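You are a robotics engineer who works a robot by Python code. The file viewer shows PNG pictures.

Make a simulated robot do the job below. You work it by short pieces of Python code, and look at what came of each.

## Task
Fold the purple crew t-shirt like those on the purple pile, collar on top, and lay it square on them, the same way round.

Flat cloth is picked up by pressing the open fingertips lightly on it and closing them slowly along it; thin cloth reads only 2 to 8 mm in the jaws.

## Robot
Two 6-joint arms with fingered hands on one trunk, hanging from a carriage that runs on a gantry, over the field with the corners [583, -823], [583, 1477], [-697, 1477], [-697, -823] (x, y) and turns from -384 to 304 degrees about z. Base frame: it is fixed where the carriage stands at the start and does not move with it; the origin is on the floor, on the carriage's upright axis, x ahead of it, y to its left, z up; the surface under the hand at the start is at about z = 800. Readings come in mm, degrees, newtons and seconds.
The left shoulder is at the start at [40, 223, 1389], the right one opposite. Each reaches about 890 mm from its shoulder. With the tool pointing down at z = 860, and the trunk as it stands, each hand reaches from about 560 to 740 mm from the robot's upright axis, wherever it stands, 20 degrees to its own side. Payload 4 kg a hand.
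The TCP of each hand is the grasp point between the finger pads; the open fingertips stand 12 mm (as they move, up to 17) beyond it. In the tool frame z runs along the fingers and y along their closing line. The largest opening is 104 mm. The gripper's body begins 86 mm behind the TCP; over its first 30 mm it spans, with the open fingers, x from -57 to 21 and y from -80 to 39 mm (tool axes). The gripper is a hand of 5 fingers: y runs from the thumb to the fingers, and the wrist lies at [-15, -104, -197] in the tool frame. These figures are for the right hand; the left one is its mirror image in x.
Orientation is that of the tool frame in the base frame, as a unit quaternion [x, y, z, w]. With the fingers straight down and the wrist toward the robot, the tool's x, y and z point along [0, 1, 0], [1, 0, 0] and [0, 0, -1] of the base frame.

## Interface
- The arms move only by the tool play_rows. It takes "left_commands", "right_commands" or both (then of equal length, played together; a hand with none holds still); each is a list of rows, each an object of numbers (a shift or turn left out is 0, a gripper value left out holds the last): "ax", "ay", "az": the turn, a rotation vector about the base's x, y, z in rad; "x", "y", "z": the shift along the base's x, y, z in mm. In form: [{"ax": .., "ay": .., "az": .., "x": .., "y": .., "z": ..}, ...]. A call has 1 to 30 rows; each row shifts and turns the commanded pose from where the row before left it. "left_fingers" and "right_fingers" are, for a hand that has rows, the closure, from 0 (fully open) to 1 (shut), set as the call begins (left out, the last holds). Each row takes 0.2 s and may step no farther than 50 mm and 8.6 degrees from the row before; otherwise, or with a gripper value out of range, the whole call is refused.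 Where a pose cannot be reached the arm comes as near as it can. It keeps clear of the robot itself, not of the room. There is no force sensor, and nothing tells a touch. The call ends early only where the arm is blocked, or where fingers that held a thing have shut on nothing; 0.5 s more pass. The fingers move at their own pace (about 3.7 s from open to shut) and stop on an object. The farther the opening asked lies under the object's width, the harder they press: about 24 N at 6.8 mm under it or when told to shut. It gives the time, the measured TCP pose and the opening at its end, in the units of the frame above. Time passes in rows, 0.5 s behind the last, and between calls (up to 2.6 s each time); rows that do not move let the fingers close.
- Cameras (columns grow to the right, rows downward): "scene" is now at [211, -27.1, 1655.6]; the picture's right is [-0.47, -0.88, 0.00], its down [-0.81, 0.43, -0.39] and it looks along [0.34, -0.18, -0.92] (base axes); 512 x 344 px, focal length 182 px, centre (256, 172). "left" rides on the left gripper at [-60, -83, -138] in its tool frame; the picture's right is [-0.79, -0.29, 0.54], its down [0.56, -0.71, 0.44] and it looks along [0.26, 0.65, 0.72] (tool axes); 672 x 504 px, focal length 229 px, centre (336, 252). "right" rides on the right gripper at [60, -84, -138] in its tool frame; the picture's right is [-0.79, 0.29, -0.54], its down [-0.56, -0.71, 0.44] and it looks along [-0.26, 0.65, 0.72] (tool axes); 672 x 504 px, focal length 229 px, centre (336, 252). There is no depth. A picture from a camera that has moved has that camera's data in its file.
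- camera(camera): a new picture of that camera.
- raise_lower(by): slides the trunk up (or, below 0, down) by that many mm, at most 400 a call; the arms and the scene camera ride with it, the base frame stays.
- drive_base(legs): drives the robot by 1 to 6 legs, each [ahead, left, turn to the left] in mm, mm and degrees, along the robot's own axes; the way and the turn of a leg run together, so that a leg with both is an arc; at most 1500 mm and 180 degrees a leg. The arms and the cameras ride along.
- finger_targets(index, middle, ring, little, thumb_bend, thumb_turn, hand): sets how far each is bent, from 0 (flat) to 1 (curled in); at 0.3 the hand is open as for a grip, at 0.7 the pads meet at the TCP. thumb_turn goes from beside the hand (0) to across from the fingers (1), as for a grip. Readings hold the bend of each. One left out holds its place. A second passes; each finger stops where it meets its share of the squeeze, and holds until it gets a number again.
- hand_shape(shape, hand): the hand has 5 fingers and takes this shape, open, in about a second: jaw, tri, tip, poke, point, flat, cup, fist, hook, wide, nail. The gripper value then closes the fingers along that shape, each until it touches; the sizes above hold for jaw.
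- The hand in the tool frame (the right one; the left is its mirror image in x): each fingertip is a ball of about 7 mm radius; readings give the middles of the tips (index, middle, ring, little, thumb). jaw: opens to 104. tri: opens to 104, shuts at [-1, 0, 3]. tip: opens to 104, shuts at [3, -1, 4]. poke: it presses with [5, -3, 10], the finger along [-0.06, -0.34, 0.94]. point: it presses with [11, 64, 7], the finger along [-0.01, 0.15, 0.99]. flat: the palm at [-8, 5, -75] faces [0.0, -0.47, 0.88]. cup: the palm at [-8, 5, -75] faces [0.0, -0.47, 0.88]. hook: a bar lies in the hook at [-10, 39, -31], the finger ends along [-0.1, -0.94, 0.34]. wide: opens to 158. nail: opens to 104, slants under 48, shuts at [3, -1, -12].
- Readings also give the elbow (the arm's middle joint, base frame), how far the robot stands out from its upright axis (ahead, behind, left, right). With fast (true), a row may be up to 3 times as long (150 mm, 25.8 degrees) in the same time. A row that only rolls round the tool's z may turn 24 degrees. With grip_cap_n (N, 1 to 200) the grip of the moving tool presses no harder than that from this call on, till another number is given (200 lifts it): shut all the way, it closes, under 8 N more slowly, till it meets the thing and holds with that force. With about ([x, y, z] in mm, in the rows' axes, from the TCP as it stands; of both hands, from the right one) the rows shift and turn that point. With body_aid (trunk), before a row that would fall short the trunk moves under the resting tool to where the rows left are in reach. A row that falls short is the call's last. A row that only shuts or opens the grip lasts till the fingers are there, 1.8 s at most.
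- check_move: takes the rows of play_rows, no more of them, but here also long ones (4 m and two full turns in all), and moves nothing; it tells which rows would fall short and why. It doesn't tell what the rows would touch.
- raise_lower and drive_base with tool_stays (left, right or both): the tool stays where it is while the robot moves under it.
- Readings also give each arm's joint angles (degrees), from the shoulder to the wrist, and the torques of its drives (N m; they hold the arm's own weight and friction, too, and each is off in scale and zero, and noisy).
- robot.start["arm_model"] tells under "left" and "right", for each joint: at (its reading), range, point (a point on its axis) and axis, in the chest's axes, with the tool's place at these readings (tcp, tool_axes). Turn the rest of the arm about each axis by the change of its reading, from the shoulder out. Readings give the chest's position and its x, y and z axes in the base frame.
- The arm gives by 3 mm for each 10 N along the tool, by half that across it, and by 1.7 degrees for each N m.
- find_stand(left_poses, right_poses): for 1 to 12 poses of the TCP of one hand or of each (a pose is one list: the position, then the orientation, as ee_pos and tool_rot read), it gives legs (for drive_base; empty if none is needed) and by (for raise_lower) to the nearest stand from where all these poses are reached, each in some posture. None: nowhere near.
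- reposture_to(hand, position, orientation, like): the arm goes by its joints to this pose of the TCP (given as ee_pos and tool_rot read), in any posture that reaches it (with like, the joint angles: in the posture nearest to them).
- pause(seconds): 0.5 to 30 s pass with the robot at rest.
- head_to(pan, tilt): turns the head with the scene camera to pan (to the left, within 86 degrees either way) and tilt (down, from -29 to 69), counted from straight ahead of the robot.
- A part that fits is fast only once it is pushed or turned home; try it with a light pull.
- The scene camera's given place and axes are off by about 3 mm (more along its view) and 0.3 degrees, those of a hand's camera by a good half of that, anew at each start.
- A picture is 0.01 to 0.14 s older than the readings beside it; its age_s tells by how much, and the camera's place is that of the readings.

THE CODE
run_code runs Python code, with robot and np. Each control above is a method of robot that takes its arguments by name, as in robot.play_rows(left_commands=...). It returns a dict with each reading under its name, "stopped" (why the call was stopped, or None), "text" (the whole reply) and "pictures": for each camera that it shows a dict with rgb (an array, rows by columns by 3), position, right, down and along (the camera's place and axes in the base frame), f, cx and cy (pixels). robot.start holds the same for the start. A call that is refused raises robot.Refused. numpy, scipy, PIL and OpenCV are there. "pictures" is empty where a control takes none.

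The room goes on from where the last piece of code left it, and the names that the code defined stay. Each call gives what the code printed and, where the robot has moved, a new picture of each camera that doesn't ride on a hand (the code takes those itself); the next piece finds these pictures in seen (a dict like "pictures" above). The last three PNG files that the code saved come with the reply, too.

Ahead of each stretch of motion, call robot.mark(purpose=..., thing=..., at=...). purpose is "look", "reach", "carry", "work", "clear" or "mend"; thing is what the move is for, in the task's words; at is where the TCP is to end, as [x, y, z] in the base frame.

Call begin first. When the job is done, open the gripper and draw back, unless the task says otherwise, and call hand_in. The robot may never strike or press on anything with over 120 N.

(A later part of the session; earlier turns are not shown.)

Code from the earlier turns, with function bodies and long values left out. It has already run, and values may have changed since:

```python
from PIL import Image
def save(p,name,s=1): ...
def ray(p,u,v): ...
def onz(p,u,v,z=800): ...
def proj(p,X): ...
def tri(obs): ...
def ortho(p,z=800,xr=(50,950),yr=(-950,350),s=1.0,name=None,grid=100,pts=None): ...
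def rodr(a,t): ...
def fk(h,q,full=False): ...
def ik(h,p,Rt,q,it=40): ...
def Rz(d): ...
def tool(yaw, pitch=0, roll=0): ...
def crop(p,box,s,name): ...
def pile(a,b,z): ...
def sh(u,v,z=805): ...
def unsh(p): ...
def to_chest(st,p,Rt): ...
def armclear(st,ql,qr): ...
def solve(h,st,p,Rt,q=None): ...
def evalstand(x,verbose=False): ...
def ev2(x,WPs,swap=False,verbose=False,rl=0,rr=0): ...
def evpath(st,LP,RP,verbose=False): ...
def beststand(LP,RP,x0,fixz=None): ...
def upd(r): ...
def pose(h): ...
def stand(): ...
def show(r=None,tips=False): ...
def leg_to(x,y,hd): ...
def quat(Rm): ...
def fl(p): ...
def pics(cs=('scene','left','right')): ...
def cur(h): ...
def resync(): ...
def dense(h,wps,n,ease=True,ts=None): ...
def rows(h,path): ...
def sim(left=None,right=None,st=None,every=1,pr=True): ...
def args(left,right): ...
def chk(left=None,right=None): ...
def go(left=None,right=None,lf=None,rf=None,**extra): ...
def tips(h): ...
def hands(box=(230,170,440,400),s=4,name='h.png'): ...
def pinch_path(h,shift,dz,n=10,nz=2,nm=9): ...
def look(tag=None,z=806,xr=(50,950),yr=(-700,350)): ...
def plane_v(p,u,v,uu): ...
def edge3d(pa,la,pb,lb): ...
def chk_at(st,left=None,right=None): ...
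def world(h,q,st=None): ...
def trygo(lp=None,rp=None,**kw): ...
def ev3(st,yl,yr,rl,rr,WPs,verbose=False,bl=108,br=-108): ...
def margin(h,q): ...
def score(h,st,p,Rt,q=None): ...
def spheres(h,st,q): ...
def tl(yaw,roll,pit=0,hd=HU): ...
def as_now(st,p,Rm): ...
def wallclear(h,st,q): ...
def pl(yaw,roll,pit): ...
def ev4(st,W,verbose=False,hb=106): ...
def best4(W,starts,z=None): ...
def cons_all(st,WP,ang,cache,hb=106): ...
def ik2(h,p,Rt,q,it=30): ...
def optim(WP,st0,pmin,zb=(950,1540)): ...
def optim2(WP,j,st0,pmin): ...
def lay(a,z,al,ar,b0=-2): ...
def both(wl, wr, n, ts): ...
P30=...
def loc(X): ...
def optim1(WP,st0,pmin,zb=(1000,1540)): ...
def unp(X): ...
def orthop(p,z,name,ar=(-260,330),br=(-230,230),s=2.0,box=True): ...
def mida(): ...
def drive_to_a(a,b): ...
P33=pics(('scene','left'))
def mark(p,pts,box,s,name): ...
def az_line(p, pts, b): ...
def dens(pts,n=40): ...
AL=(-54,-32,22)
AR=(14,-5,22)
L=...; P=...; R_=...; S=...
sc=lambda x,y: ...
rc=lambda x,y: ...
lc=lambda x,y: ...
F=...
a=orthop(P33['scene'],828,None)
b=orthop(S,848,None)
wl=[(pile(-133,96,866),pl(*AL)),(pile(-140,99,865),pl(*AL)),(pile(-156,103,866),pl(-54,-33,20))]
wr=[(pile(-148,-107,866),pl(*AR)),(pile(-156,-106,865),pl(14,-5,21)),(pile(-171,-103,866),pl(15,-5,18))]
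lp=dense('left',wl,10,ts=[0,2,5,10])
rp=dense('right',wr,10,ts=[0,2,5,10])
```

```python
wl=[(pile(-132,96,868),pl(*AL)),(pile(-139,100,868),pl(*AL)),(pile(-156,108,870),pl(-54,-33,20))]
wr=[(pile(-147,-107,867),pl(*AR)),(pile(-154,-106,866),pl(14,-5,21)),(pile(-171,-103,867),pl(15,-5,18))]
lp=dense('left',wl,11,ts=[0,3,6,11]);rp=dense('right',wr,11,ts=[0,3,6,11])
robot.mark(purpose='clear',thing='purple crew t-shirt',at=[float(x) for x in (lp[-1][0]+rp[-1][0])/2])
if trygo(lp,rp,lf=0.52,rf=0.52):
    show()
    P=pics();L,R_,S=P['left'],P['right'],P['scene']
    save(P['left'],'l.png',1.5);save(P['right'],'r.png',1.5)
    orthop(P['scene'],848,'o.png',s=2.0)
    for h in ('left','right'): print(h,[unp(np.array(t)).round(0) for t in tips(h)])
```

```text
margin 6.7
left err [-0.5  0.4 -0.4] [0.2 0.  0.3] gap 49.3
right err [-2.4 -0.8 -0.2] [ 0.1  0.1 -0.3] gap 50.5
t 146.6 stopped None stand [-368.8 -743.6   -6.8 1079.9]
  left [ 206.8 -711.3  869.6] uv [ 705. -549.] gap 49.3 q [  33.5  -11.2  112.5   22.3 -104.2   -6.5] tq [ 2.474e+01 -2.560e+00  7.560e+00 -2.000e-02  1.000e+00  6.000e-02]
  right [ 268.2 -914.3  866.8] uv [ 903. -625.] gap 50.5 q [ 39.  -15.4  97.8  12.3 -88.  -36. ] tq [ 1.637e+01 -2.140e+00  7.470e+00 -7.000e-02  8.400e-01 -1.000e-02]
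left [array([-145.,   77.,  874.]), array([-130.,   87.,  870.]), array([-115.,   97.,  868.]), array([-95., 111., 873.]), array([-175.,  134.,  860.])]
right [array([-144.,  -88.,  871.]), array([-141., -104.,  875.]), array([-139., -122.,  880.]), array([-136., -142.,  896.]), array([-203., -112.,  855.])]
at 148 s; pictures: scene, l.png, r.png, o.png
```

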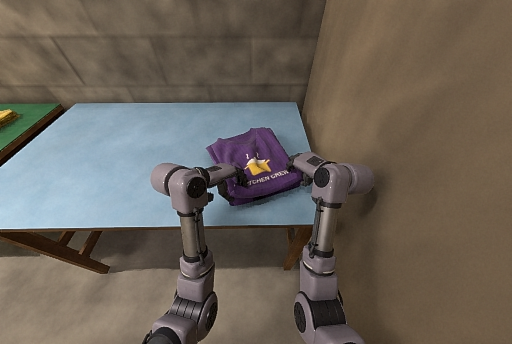

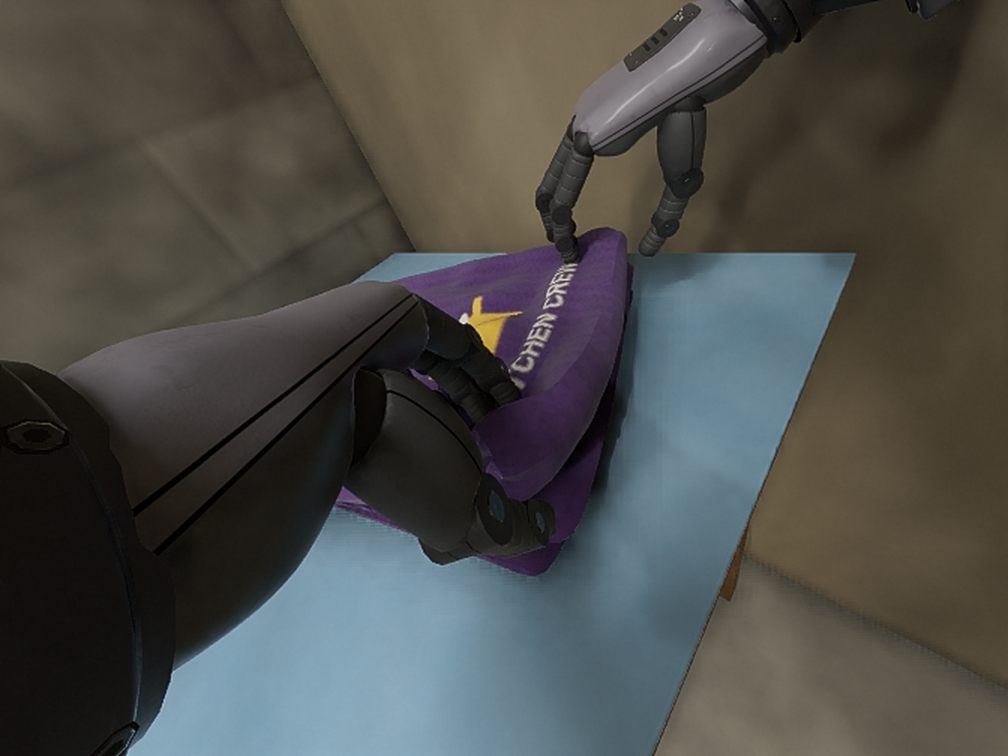

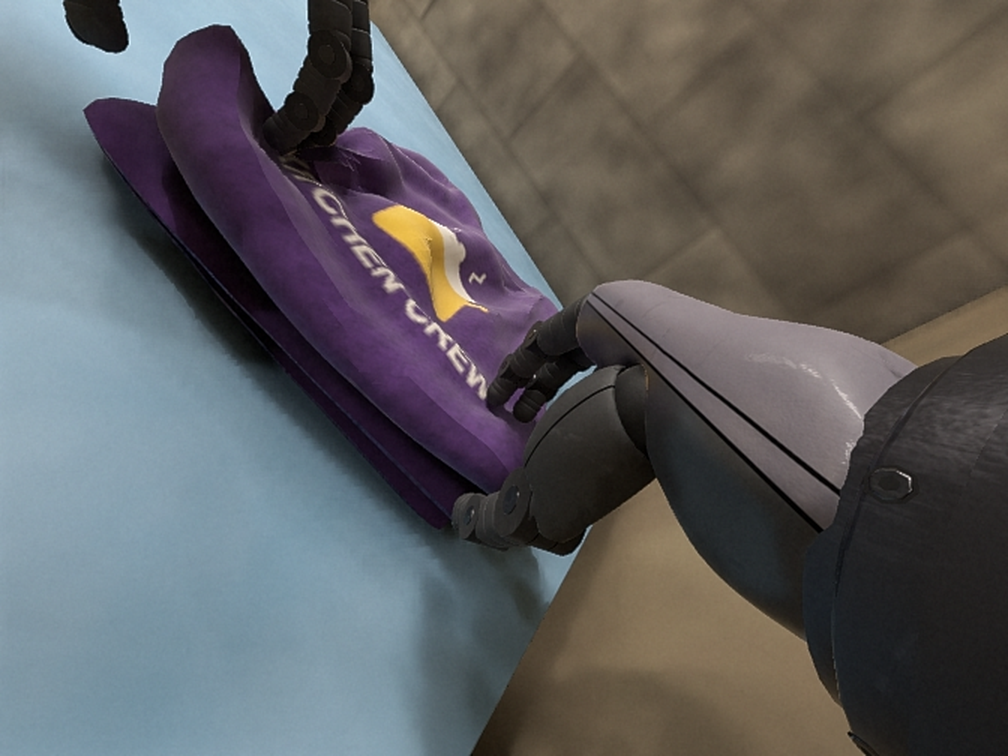

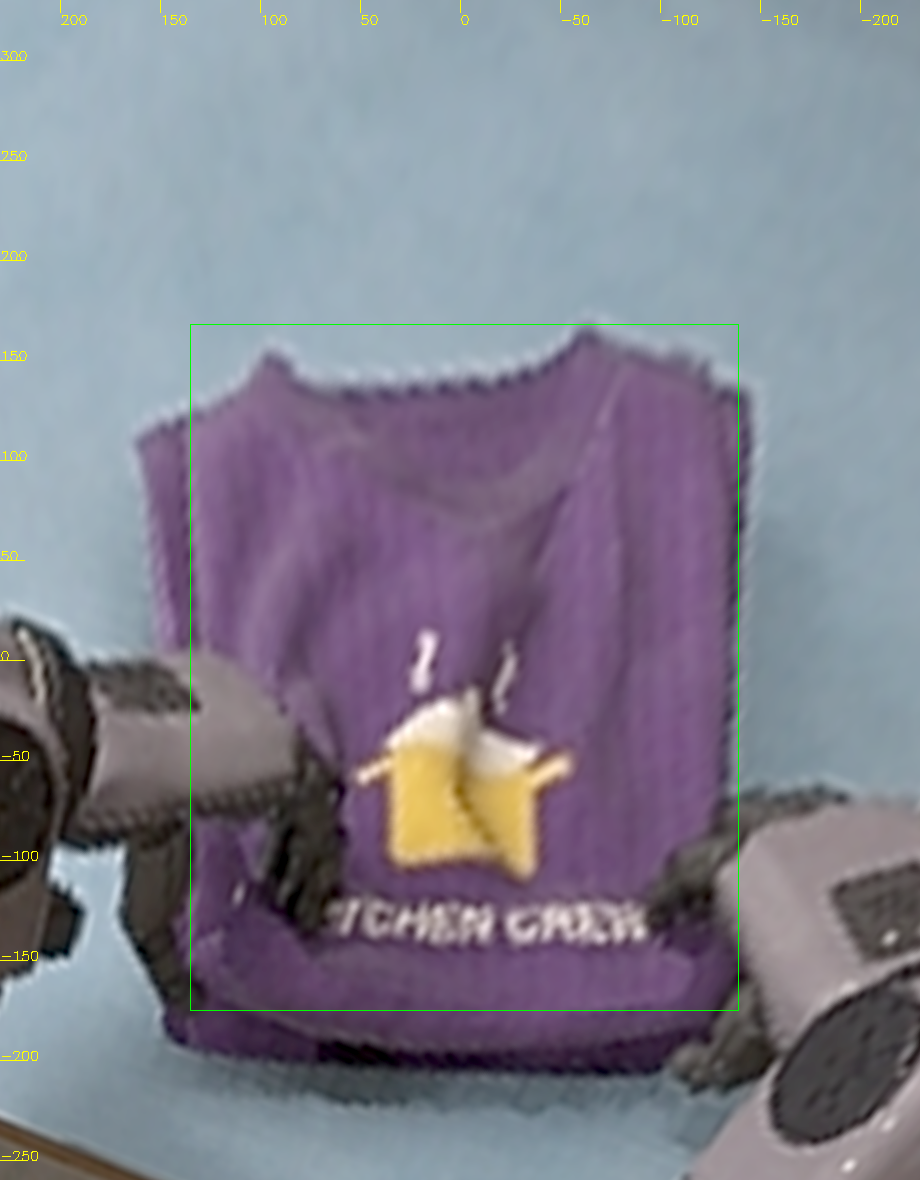

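```python
P41=P
pts=list(tips('left'))+list(tips('right'))
mark(R_,pts,(30,0,290,200),4,'r.png')
mark(L,pts,(260,140,460,400),4,'l.png')
crop(S,(200,110,320,215),9,'c.png')
```

```text
at 148 s; pictures: r.png, l.png, c.png
```

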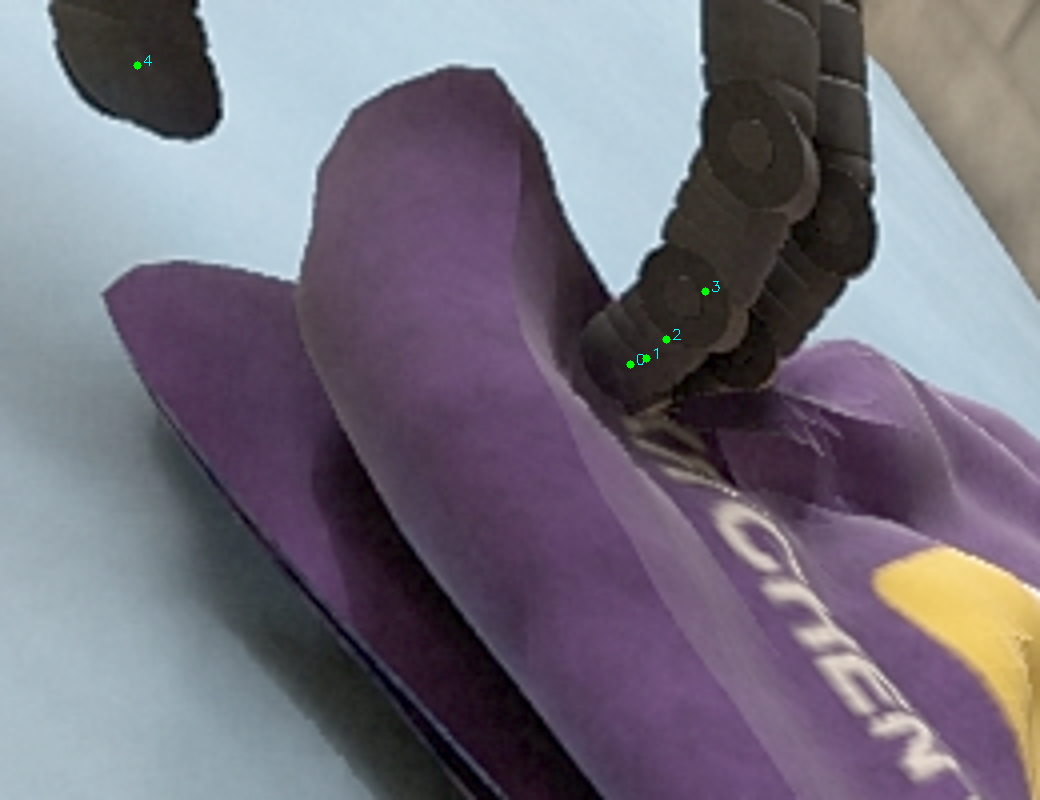

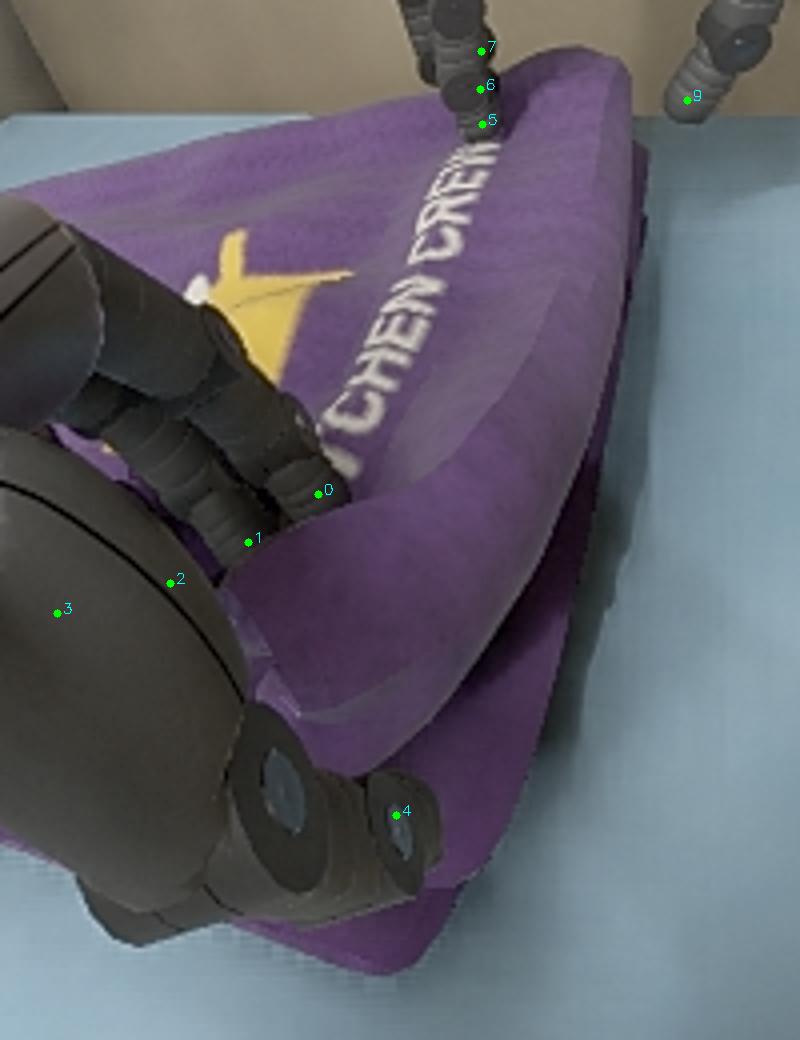

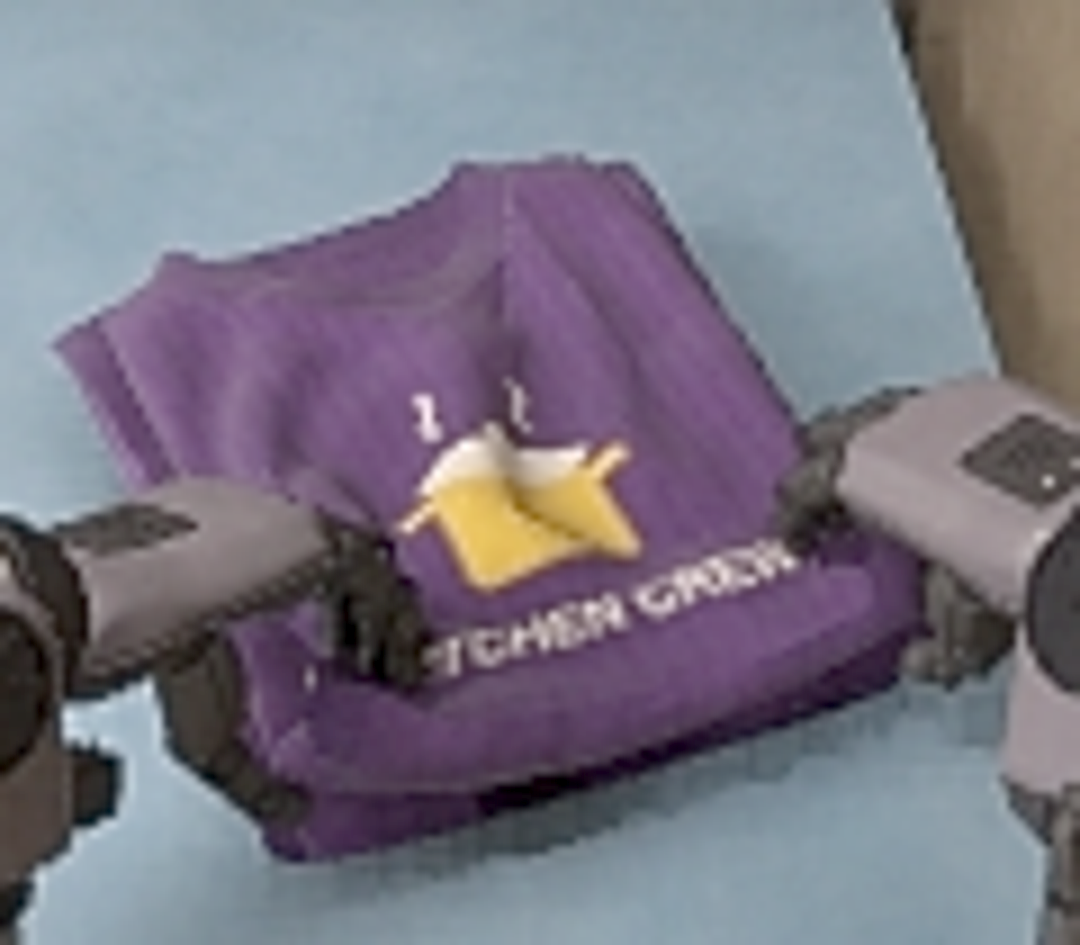

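```python
rc=lambda x,y:(30+x/4,y/4);lc=lambda x,y:(260+x/4,140+y/4);sc=lambda x,y:(200+x/9,110+y/9)
for k,o in {'L corner top':[(R_,*rc(490,70)),(L,*lc(228,580)),(S,*sc(315,680))],
 'L corner b':[(R_,*rc(350,110)),(L,*lc(300,715)),(S,*sc(305,725))],
 'L corner low':[(R_,*rc(300,285)),(L,*lc(350,775)),(S,*sc(275,770))],
 'R corner':[(L,*lc(600,50)),(S,*sc(895,530))],
 'T':[(L,*lc(330,450)),(R_,*rc(690,480)),(S,*sc(460,655))],
 'W':[(L,*lc(480,155)),(R_,480/1.5,388/1.5),(S,*sc(780,557))],
 'N':[(L,*lc(420,295)),(R_,385/1.5,280/1.5),(S,*sc(605,615))],
 }.items():
    X,e=tri(o);print(k,unp(X),e)
wl=[(pile(-166,114,876),pl(-54,-34,19)),(pile(-190,128,874),pl(-54,-35,18)),(pile(-194,130,853),pl(-54,-35,18)),(pile(-194,130,853),pl(-54,-35,18))]
wr=[(pile(-178,-102,874),pl(15,-5,17)),(pile(-193,-102,873),pl(16,-5,16)),(pile(-194,-102,849),pl(16,-5,16)),(pile(-194,-102,849),pl(16,-5,16))]
lp=dense('left',wl,10,ts=[0,2,5,9,10]);rp=dense('right',wr,10,ts=[0,2,5,9,10])
sim(lp,rp,every=3)
chk(lp,rp)
```

```text
L corner top [-149.  114.  892.] [array([-0.4, -1.1]), array([0.5, 2. ]), array([ 0.3, -0.4])]
L corner b [-156.  124.  872.] [array([1.4, 0.5]), array([-2.2, -2.3]), array([-0.1,  0.8])]
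L corner low [-153.  128.  842.] [array([ 1.5, -5.2]), array([-5.8,  8. ]), array([2.7, 0.6])]
R corner [-171. -114.  882.] [array([-6.4, -3.2]), array([0.6, 2.6])]
T [-142.   59.  868.] [array([2.3, 1.1]), array([ 2.9, -0. ]), array([-0.3, -0.1])]
W [-144.  -78.  865.] [array([-0. , -0.1]), array([0.1, 0.2]), array([-0.1,  0. ])]
N [-145.   -2.  866.] [array([0.2, 0.7]), array([ 0.6, -0.6]), array([ 0.1, -0. ])]
0  l m 10.2 dq  1 w 336 [  34.  -11.  113.   23. -105.   -6.] r m  6.8 dq  1 w  18 [ 40. -15.  98.  12. -89. -36.] arms 132
3  l m  6.6 dq  3 w 341 [  31.  -10.  118.   26. -108.   -2.] r m  6.9 dq  2 w  13 [ 39. -15. 100.  13. -92. -36.] arms 139
6  l m  7.2 dq  1 w 343 [  28.  -10.  121.   27. -108.   -2.] r m  6.0 dq  1 w  11 [ 37. -15. 101.  13. -91. -37.] arms 143
9  l m  7.9 dq  0 w 344 [  27.  -10.  120.   27. -107.   -3.] r m  5.5 dq  0 w  11 [ 36. -15. 101.  13. -91. -37.] arms 143
every row is in reach
left fingertips at the last pose, as now bent (base frame): [[184.0, -730.0, 858.0], [195.0, -716.0, 852.0], [206.0, -701.0, 849.0], [219.0, -681.0, 853.0], [136.0, -688.0, 844.0]]
right fingertips at the last pose, as now bent (base frame): [[267.0, -896.0, 852.0], [277.0, -911.0, 856.0], [287.0, -926.0, 862.0], [296.0, -943.0, 877.0], [222.0, -941.0, 837.0]]
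at 152 s; pictures: scene
```

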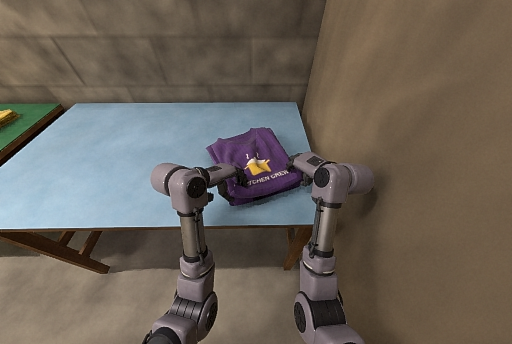

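```python
wl=[(pile(-166,114,876),pl(-54,-34,19)),(pile(-190,128,874),pl(-54,-35,18)),(pile(-193,129,857),pl(-54,-35,18)),(pile(-193,129,856),pl(-54,-35,18))]
wr=[(pile(-178,-101,874),pl(15,-5,17)),(pile(-191,-99,873),pl(15,-5,16)),(pile(-192,-99,854),pl(15,-5,16)),(pile(-192,-99,853),pl(15,-5,16))]
lp=dense('left',wl,10,ts=[0,2,5,8.5,10]);rp=dense('right',wr,10,ts=[0,2,5,8.5,10])
robot.mark(purpose='work',thing='purple crew t-shirt',at=[float(x) for x in (lp[-1][0]+rp[-1][0])/2])
if trygo(lp,rp):
    show()
    Pp=pics()
    wl=[(pile(-191,129,880),pl(-54,-35,19)),(pile(-178,132,950),pl(-54,-35,24))]
    wr=[(pile(-190,-99,878),pl(15,-5,17)),(pile(-172,-99,950),pl(15,-4,24))]
    lp=dense('left',wl,6,ts=[0,2.5,6]);rp=dense('right',wr,6,ts=[0,2.5,6])
    sim(lp,rp,every=2)
    robot.mark(purpose='clear',thing='purple crew t-shirt',at=[float(x) for x in (lp[-1][0]+rp[-1][0])/2])
    trygo(lp,rp)
    show()
    P=pics();L,R_,S=P['left'],P['right'],P['scene']
    save(P['left'],'l.png',1.5);save(P['right'],'r.png',1.5)
    orthop(P['scene'],855,'o.png',s=2.0)
```

```text
margin 3.9
left err [-0.6  0.   0.3] [ 0.   0.1 -0.2] gap 49.3
right err [-2.2 -0.8 -0.3] [-0.1 -0.  -0.3] gap 50.5
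t 154.6 stopped None stand [-368.7 -743.6   -6.8 1079.9]
  left [ 164.6 -705.7  856.3] uv [ 675. -579.] gap 49.3 q [  27.6  -10.1  120.4   26.8 -107.5   -2.6] tq [21.46 -2.7   7.5   0.    0.85  0.09]
  right [ 247.4 -918.3  852.7] uv [ 893. -644.] gap 50.5 q [ 36.1 -15.9 101.4  11.1 -90.8 -36.7] tq [15.32 -2.29  7.3  -0.02  0.87 -0.04]
0  l m  7.1 dq  0 w 343 [  28.  -10.  121.   26. -108.   -3.] r m  4.1 dq  1 w  16 [ 37. -16. 101.  12. -91. -36.] arms 136
2  l m  4.3 dq  2 w 343 [  31.  -11.  121.   26. -111.   -2.] r m  5.9 dq  1 w  14 [ 39. -16. 102.  12. -92. -35.] arms 133
4  l m  0.4 dq  3 w 347 [  38.  -11.  122.   25. -115.   -1.] r m 10.0 dq  2 w  13 [ 43. -15. 103.  15. -93. -33.] arms 134
5  l m -0.9 dq  2 w 349 [  40.  -10.  122.   26. -116.    0.] r m 11.6 dq  2 w  13 [ 45. -15. 102.  15. -93. -32.] arms 137
margin -0.9
left err [ 0.5 -0.1 -1.1] [-0.3 -0.   0.2] gap 49.3
right err [-2.2 -0.5 -0.1] [-0.1  0.2 -0.3] gap 50.5
t 158.2 stopped None stand [-369.  -743.6   -6.8 1079.8]
  left [ 178.5 -697.5  948.9] uv [ 677. -563.] gap 49.3 q [  39.7  -10.   121.7   25.9 -115.4    0.2] tq [23.33 -2.54  6.06  0.06  1.26  0.06]
  right [ 266.1 -910.6  949.9] uv [ 899. -625.] gap 50.5 q [ 44.9 -15.3 102.8  14.8 -92.9 -31.9] tq [17.01 -1.61  6.65  0.05  1.02 -0.02]
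at 158 s; pictures: scene, l.png, r.png, o.png
```

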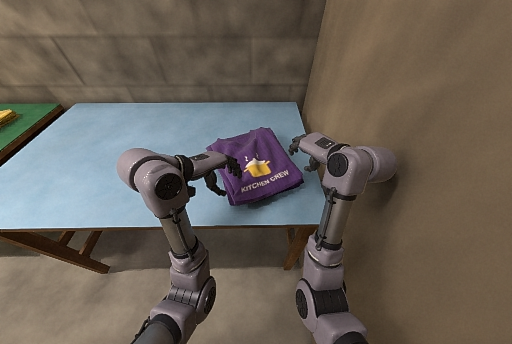

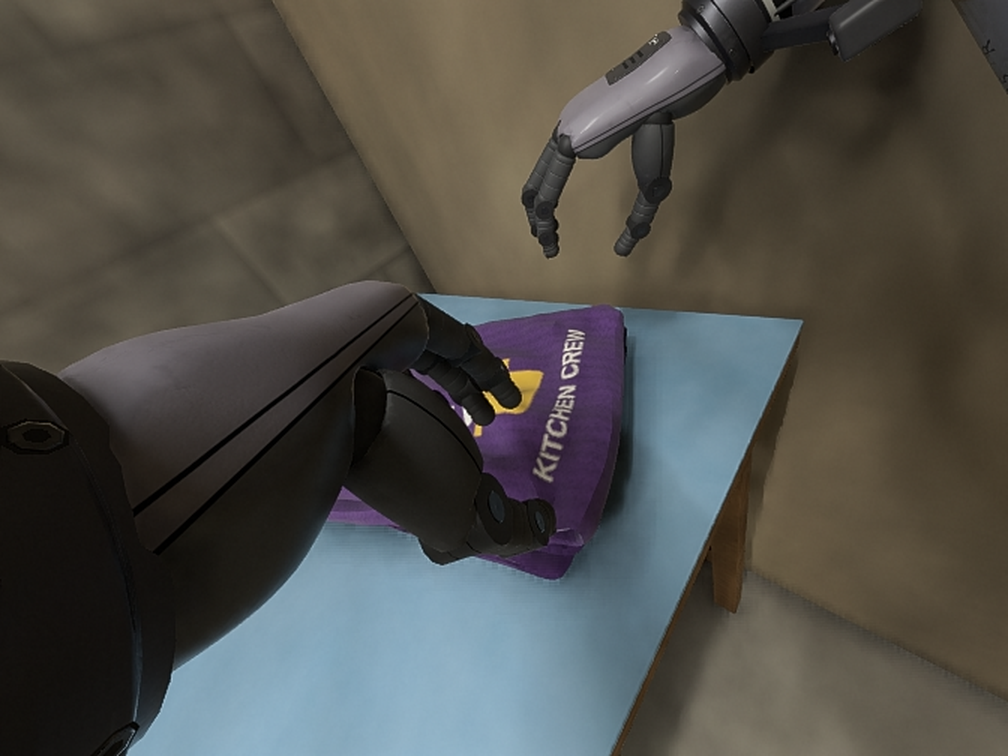

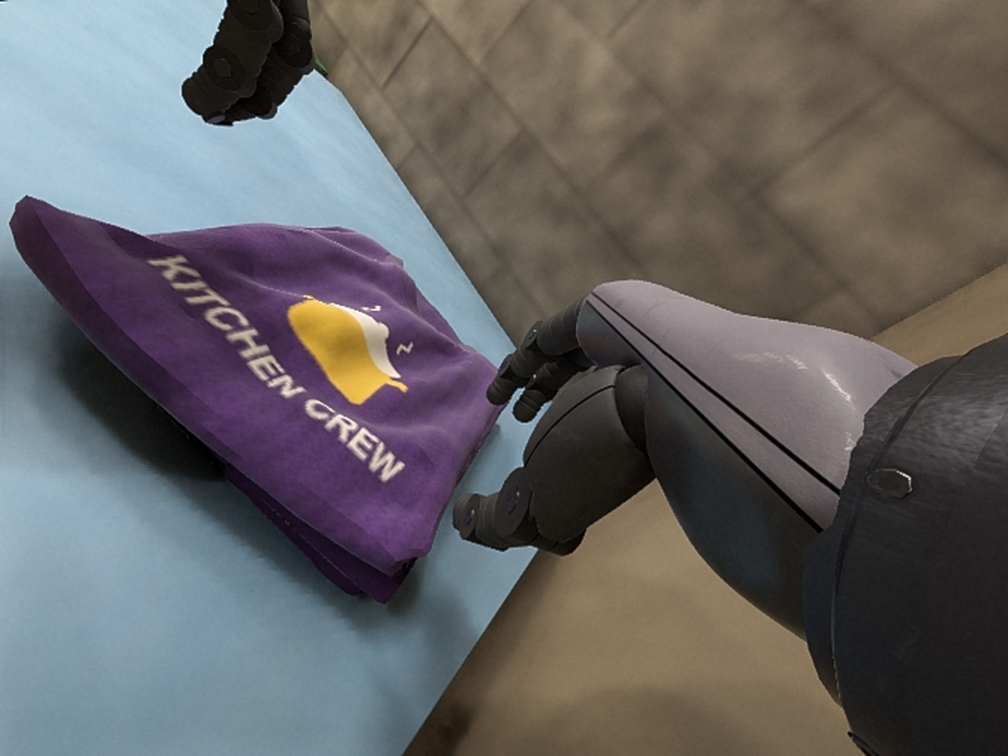

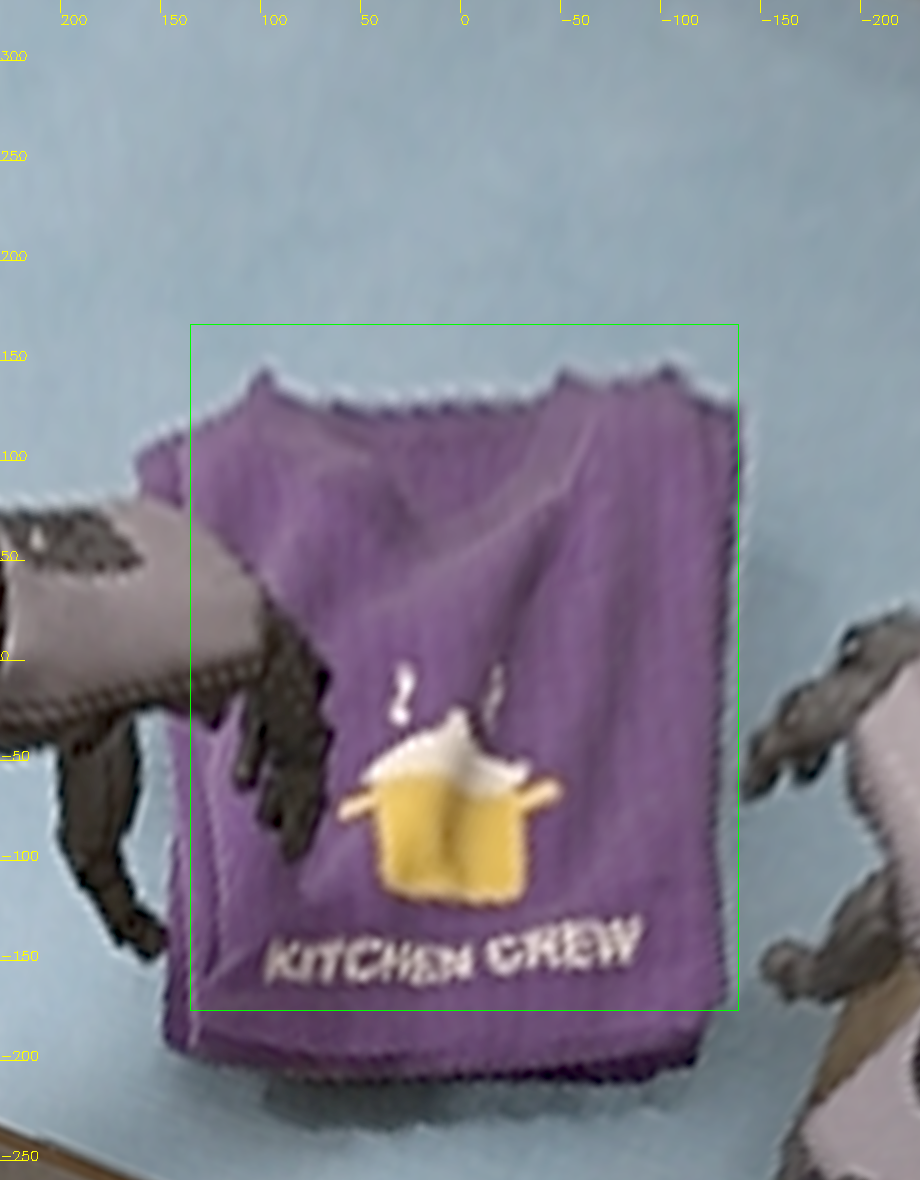

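```python
P42=P
crop(S,(200,110,320,215),9,'c.png')
crop(R_,(0,110,360,420),3,'r.png')
crop(L,(200,180,460,400),4,'l.png')
print(unp(S['position']),unp(L['position']),unp(R_['position']))
```

```text
[-492.  184. 1367.] [-261.  217. 1073.] [-318.  -53. 1032.]
at 158 s; pictures: c.png, r.png, l.png
```

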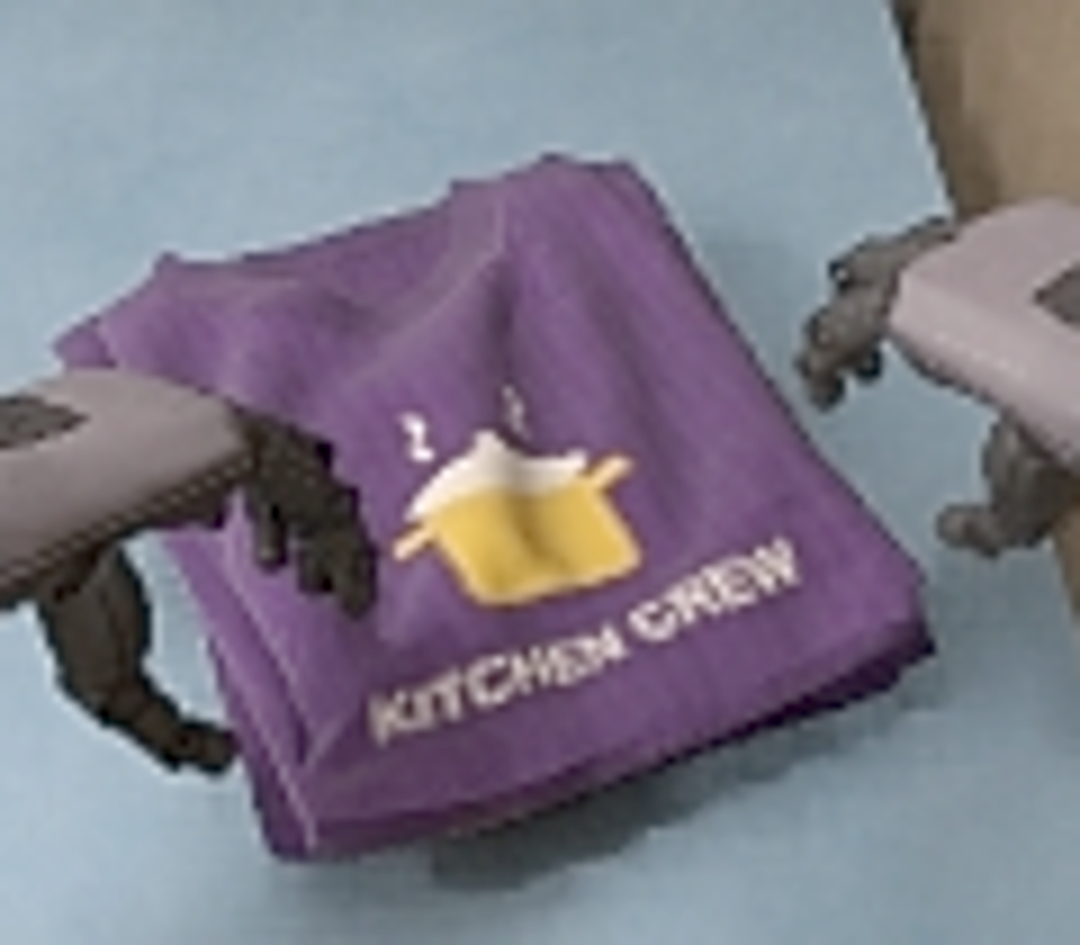

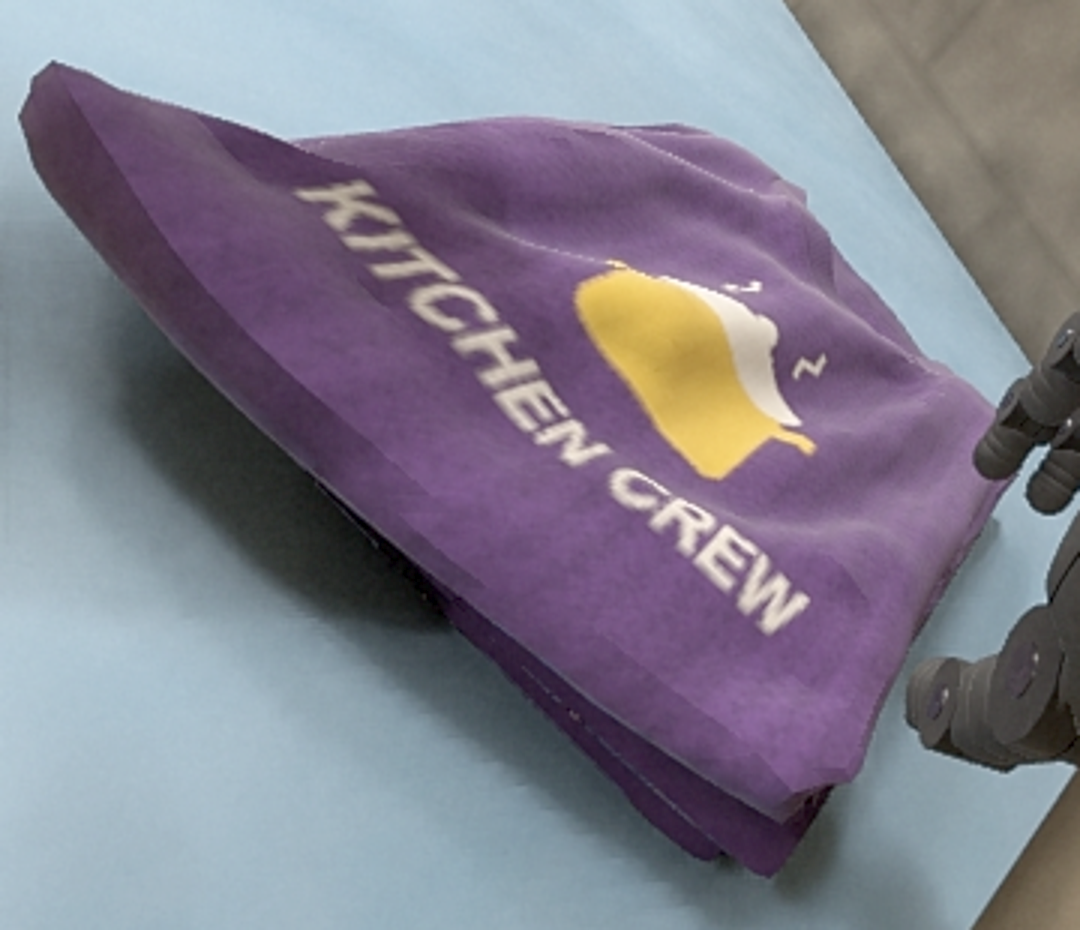

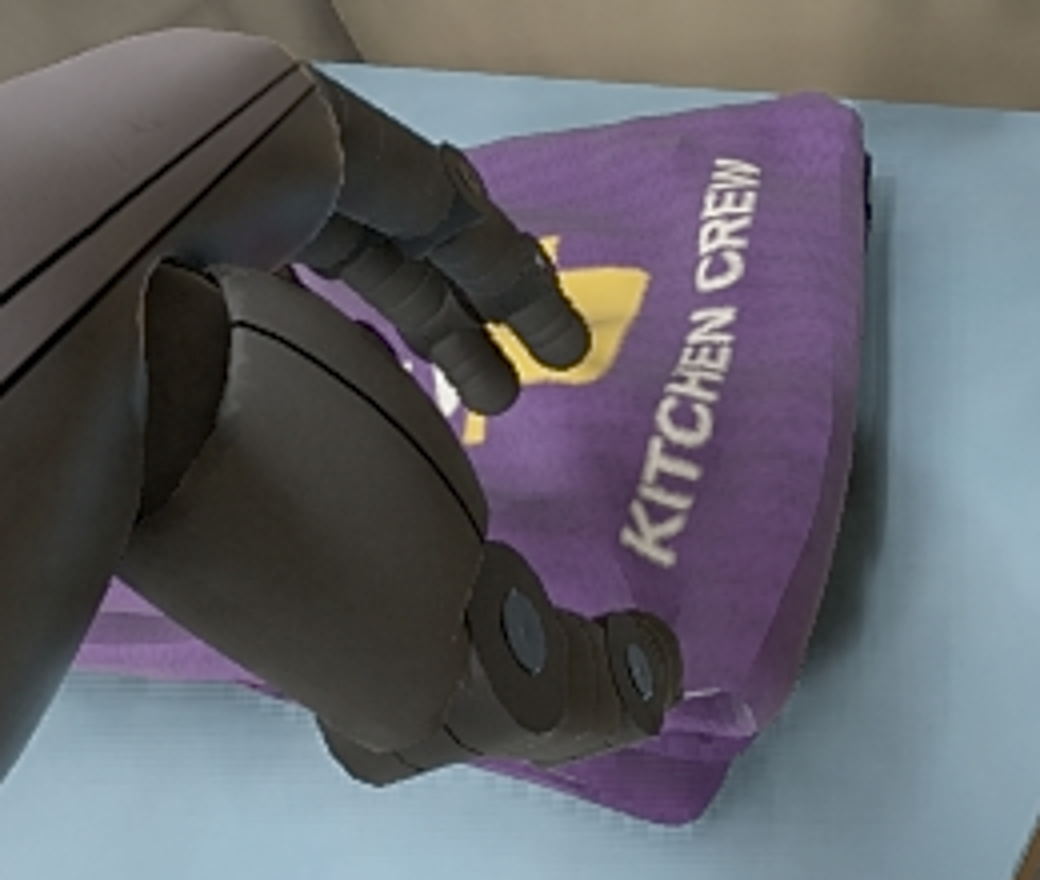

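```python
sc=lambda x,y:(200+x/9,110+y/9);rc=lambda x,y:(x/3,110+y/3);lc=lambda x,y:(200+x/4,180+y/4)
for k,o in {'K':[(S,*sc(382,722)),(R_,*rc(322,192)),(L,*lc(648,552))],
 'W':[(S,*sc(785,562)),(R_,*rc(787,612)),(L,*lc(738,168))],
 'N':[(S,*sc(603,645)),(R_,*rc(578,445)),(L,*lc(712,328))],
 'potRB':[(S,*sc(643,568)),(R_,*rc(715,480)),(L,*lc(648,270))],
 'R handle':[(S,*sc(630,462)),(R_,*rc(815,450))],
 'R steam':[(S,*sc(515,408)),(R_,*rc(810,365))],
 'L steam':[(S,*sc(418,437)),(R_,*rc(742,287))],
 'knob':[(S,*sc(487,437)),(R_,*rc(768,330))],
 'L corner top':[(S,*sc(310,775)),(R_,*rc(52,62)),(L,*lc(725,690))],
 'L corner out':[(S,*sc(312,835)),(R_,*rc(20,118)),(L,*lc(755,730))],
 'R corner top':[(S,*sc(922,578)),(R_,*rc(850,780)),(L,*lc(810,93))],
 'R corner out':[(S,*sc(905,625)),(R_,*rc(785,820)),(L,*lc(862,118))],
 'pile R':[(S,*sc(937,652)),(R_,*rc(770,877)),(L,*lc(870,158))],
 'pile low L':[(S,*sc(283,858)),(L,*lc(685,823))],
 'L tip':[(S,*sc(168,255)),(R_,*rc(805,190))],
 }.items():
    X,e=tri(o);print(k,unp(X),[tuple(x) for x in e])
for z in (830,845,855):
    print(z,{k:tuple(unp(onz(S,*sc(*q),z))[:2].tolist()) for k,q in {'Rtip':(455,182),'Ltip':(168,255),'bump':(550,155),'Rsh':(632,162),'Lsh':(55,348),'Lsh2':(100,322),'Rside':(800,440)}.items()})
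# earlier clear views of the pile, for comparison
a=orthop(P30['scene'],828,None,ar=(-260,260));b=orthop(S,828,None,ar=(-260,260))
Image.fromarray(np.hstack([a,b])).save('o.png');print(unp(P30['scene']['position']))
```

```text
K [-156.   95.  862.] [(np.float64(-0.1), np.float64(-0.1)), (np.float64(0.4), np.float64(0.1)), (np.float64(0.5), np.float64(0.1))]
W [-145.  -80.  864.] [(np.float64(0.0), np.float64(-0.3)), (np.float64(-1.5), np.float64(0.6)), (np.float64(-0.2), np.float64(-0.2))]
N [-150.    1.  856.] [(np.float64(-0.0), np.float64(-0.2)), (np.float64(-1.6), np.float64(0.6)), (np.float64(-0.4), np.float64(-0.3))]
potRB [-118.  -31.  856.] [(np.float64(-0.1), np.float64(-0.8)), (np.float64(-2.1), np.float64(0.8)), (np.float64(0.5), np.float64(-0.0))]
R handle [-75. -45. 867.] [(np.float64(0.1), np.float64(-0.3)), (np.float64(-0.9), np.float64(0.1))]
R steam [-26. -13. 865.] [(np.float64(0.0), np.float64(-0.1)), (np.float64(-0.1), np.float64(0.0))]
L steam [-29.  33. 868.] [(np.float64(0.0), np.float64(-0.0)), (np.float64(-0.1), np.float64(-0.0))]
knob [-44.   7. 873.] [(np.float64(-0.0), np.float64(0.0)), (np.float64(0.2), np.float64(-0.0))]
L corner top [-183.  130.  869.] [(np.float64(0.4), np.float64(2.9)), (np.float64(10.9), np.float64(-2.5)), (np.float64(-3.4), np.float64(-3.1))]
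L corner out [-187.  132.  848.] [(np.float64(0.5), np.float64(0.9)), (np.float64(3.2), np.float64(-1.6)), (np.float64(-1.6), np.float64(-0.0))]
R corner top [-170. -129.  862.] [(np.float64(-0.0), np.float64(-0.8)), (np.float64(-0.0), np.float64(-0.4)), (np.float64(1.6), np.float64(0.9))]
R corner out [-188. -117.  855.] [(np.float64(1.2), np.float64(-0.1)), (np.float64(-2.3), np.float64(-3.2)), (np.float64(-0.5), np.float64(0.6))]
pile R [-184. -137.  822.] [(np.float64(-0.1), np.float64(-0.2)), (np.float64(-2.0), np.float64(1.8)), (np.float64(-0.5), np.float64(-0.4))]
pile low L [-156.  140.  793.] [(np.float64(-0.0), np.float64(-0.0)), (np.float64(0.0), np.float64(0.1))]
L tip [143.  97. 857.] [(np.float64(0.1), np.float64(-0.3)), (np.float64(-0.6), np.float64(-0.0))]
830 {'Rtip': (175.0, -63.0), 'Ltip': (174.0, 93.0), 'bump': (177.0, -119.0), 'Rsh': (155.0, -157.0), 'Lsh': (128.0, 161.0), 'Lsh2': (138.0, 137.0), 'Rside': (-62.0, -139.0)}
845 {'Rtip': (156.0, -56.0), 'Ltip': (156.0, 96.0), 'bump': (158.0, -110.0), 'Rsh': (137.0, -147.0), 'Lsh': (111.0, 161.0), 'Lsh2': (120.0, 138.0), 'Rside': (-74.0, -130.0)}
855 {'Rtip': (144.0, -51.0), 'Ltip': (143.0, 97.0), 'bump': (146.0, -105.0), 'Rsh': (125.0, -141.0), 'Lsh': (99.0, 162.0), 'Lsh2': (109.0, 139.0), 'Rside': (-82.0, -124.0)}
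[ 105. 1013. 1656.]
at 158 s; pictures: o.png
```

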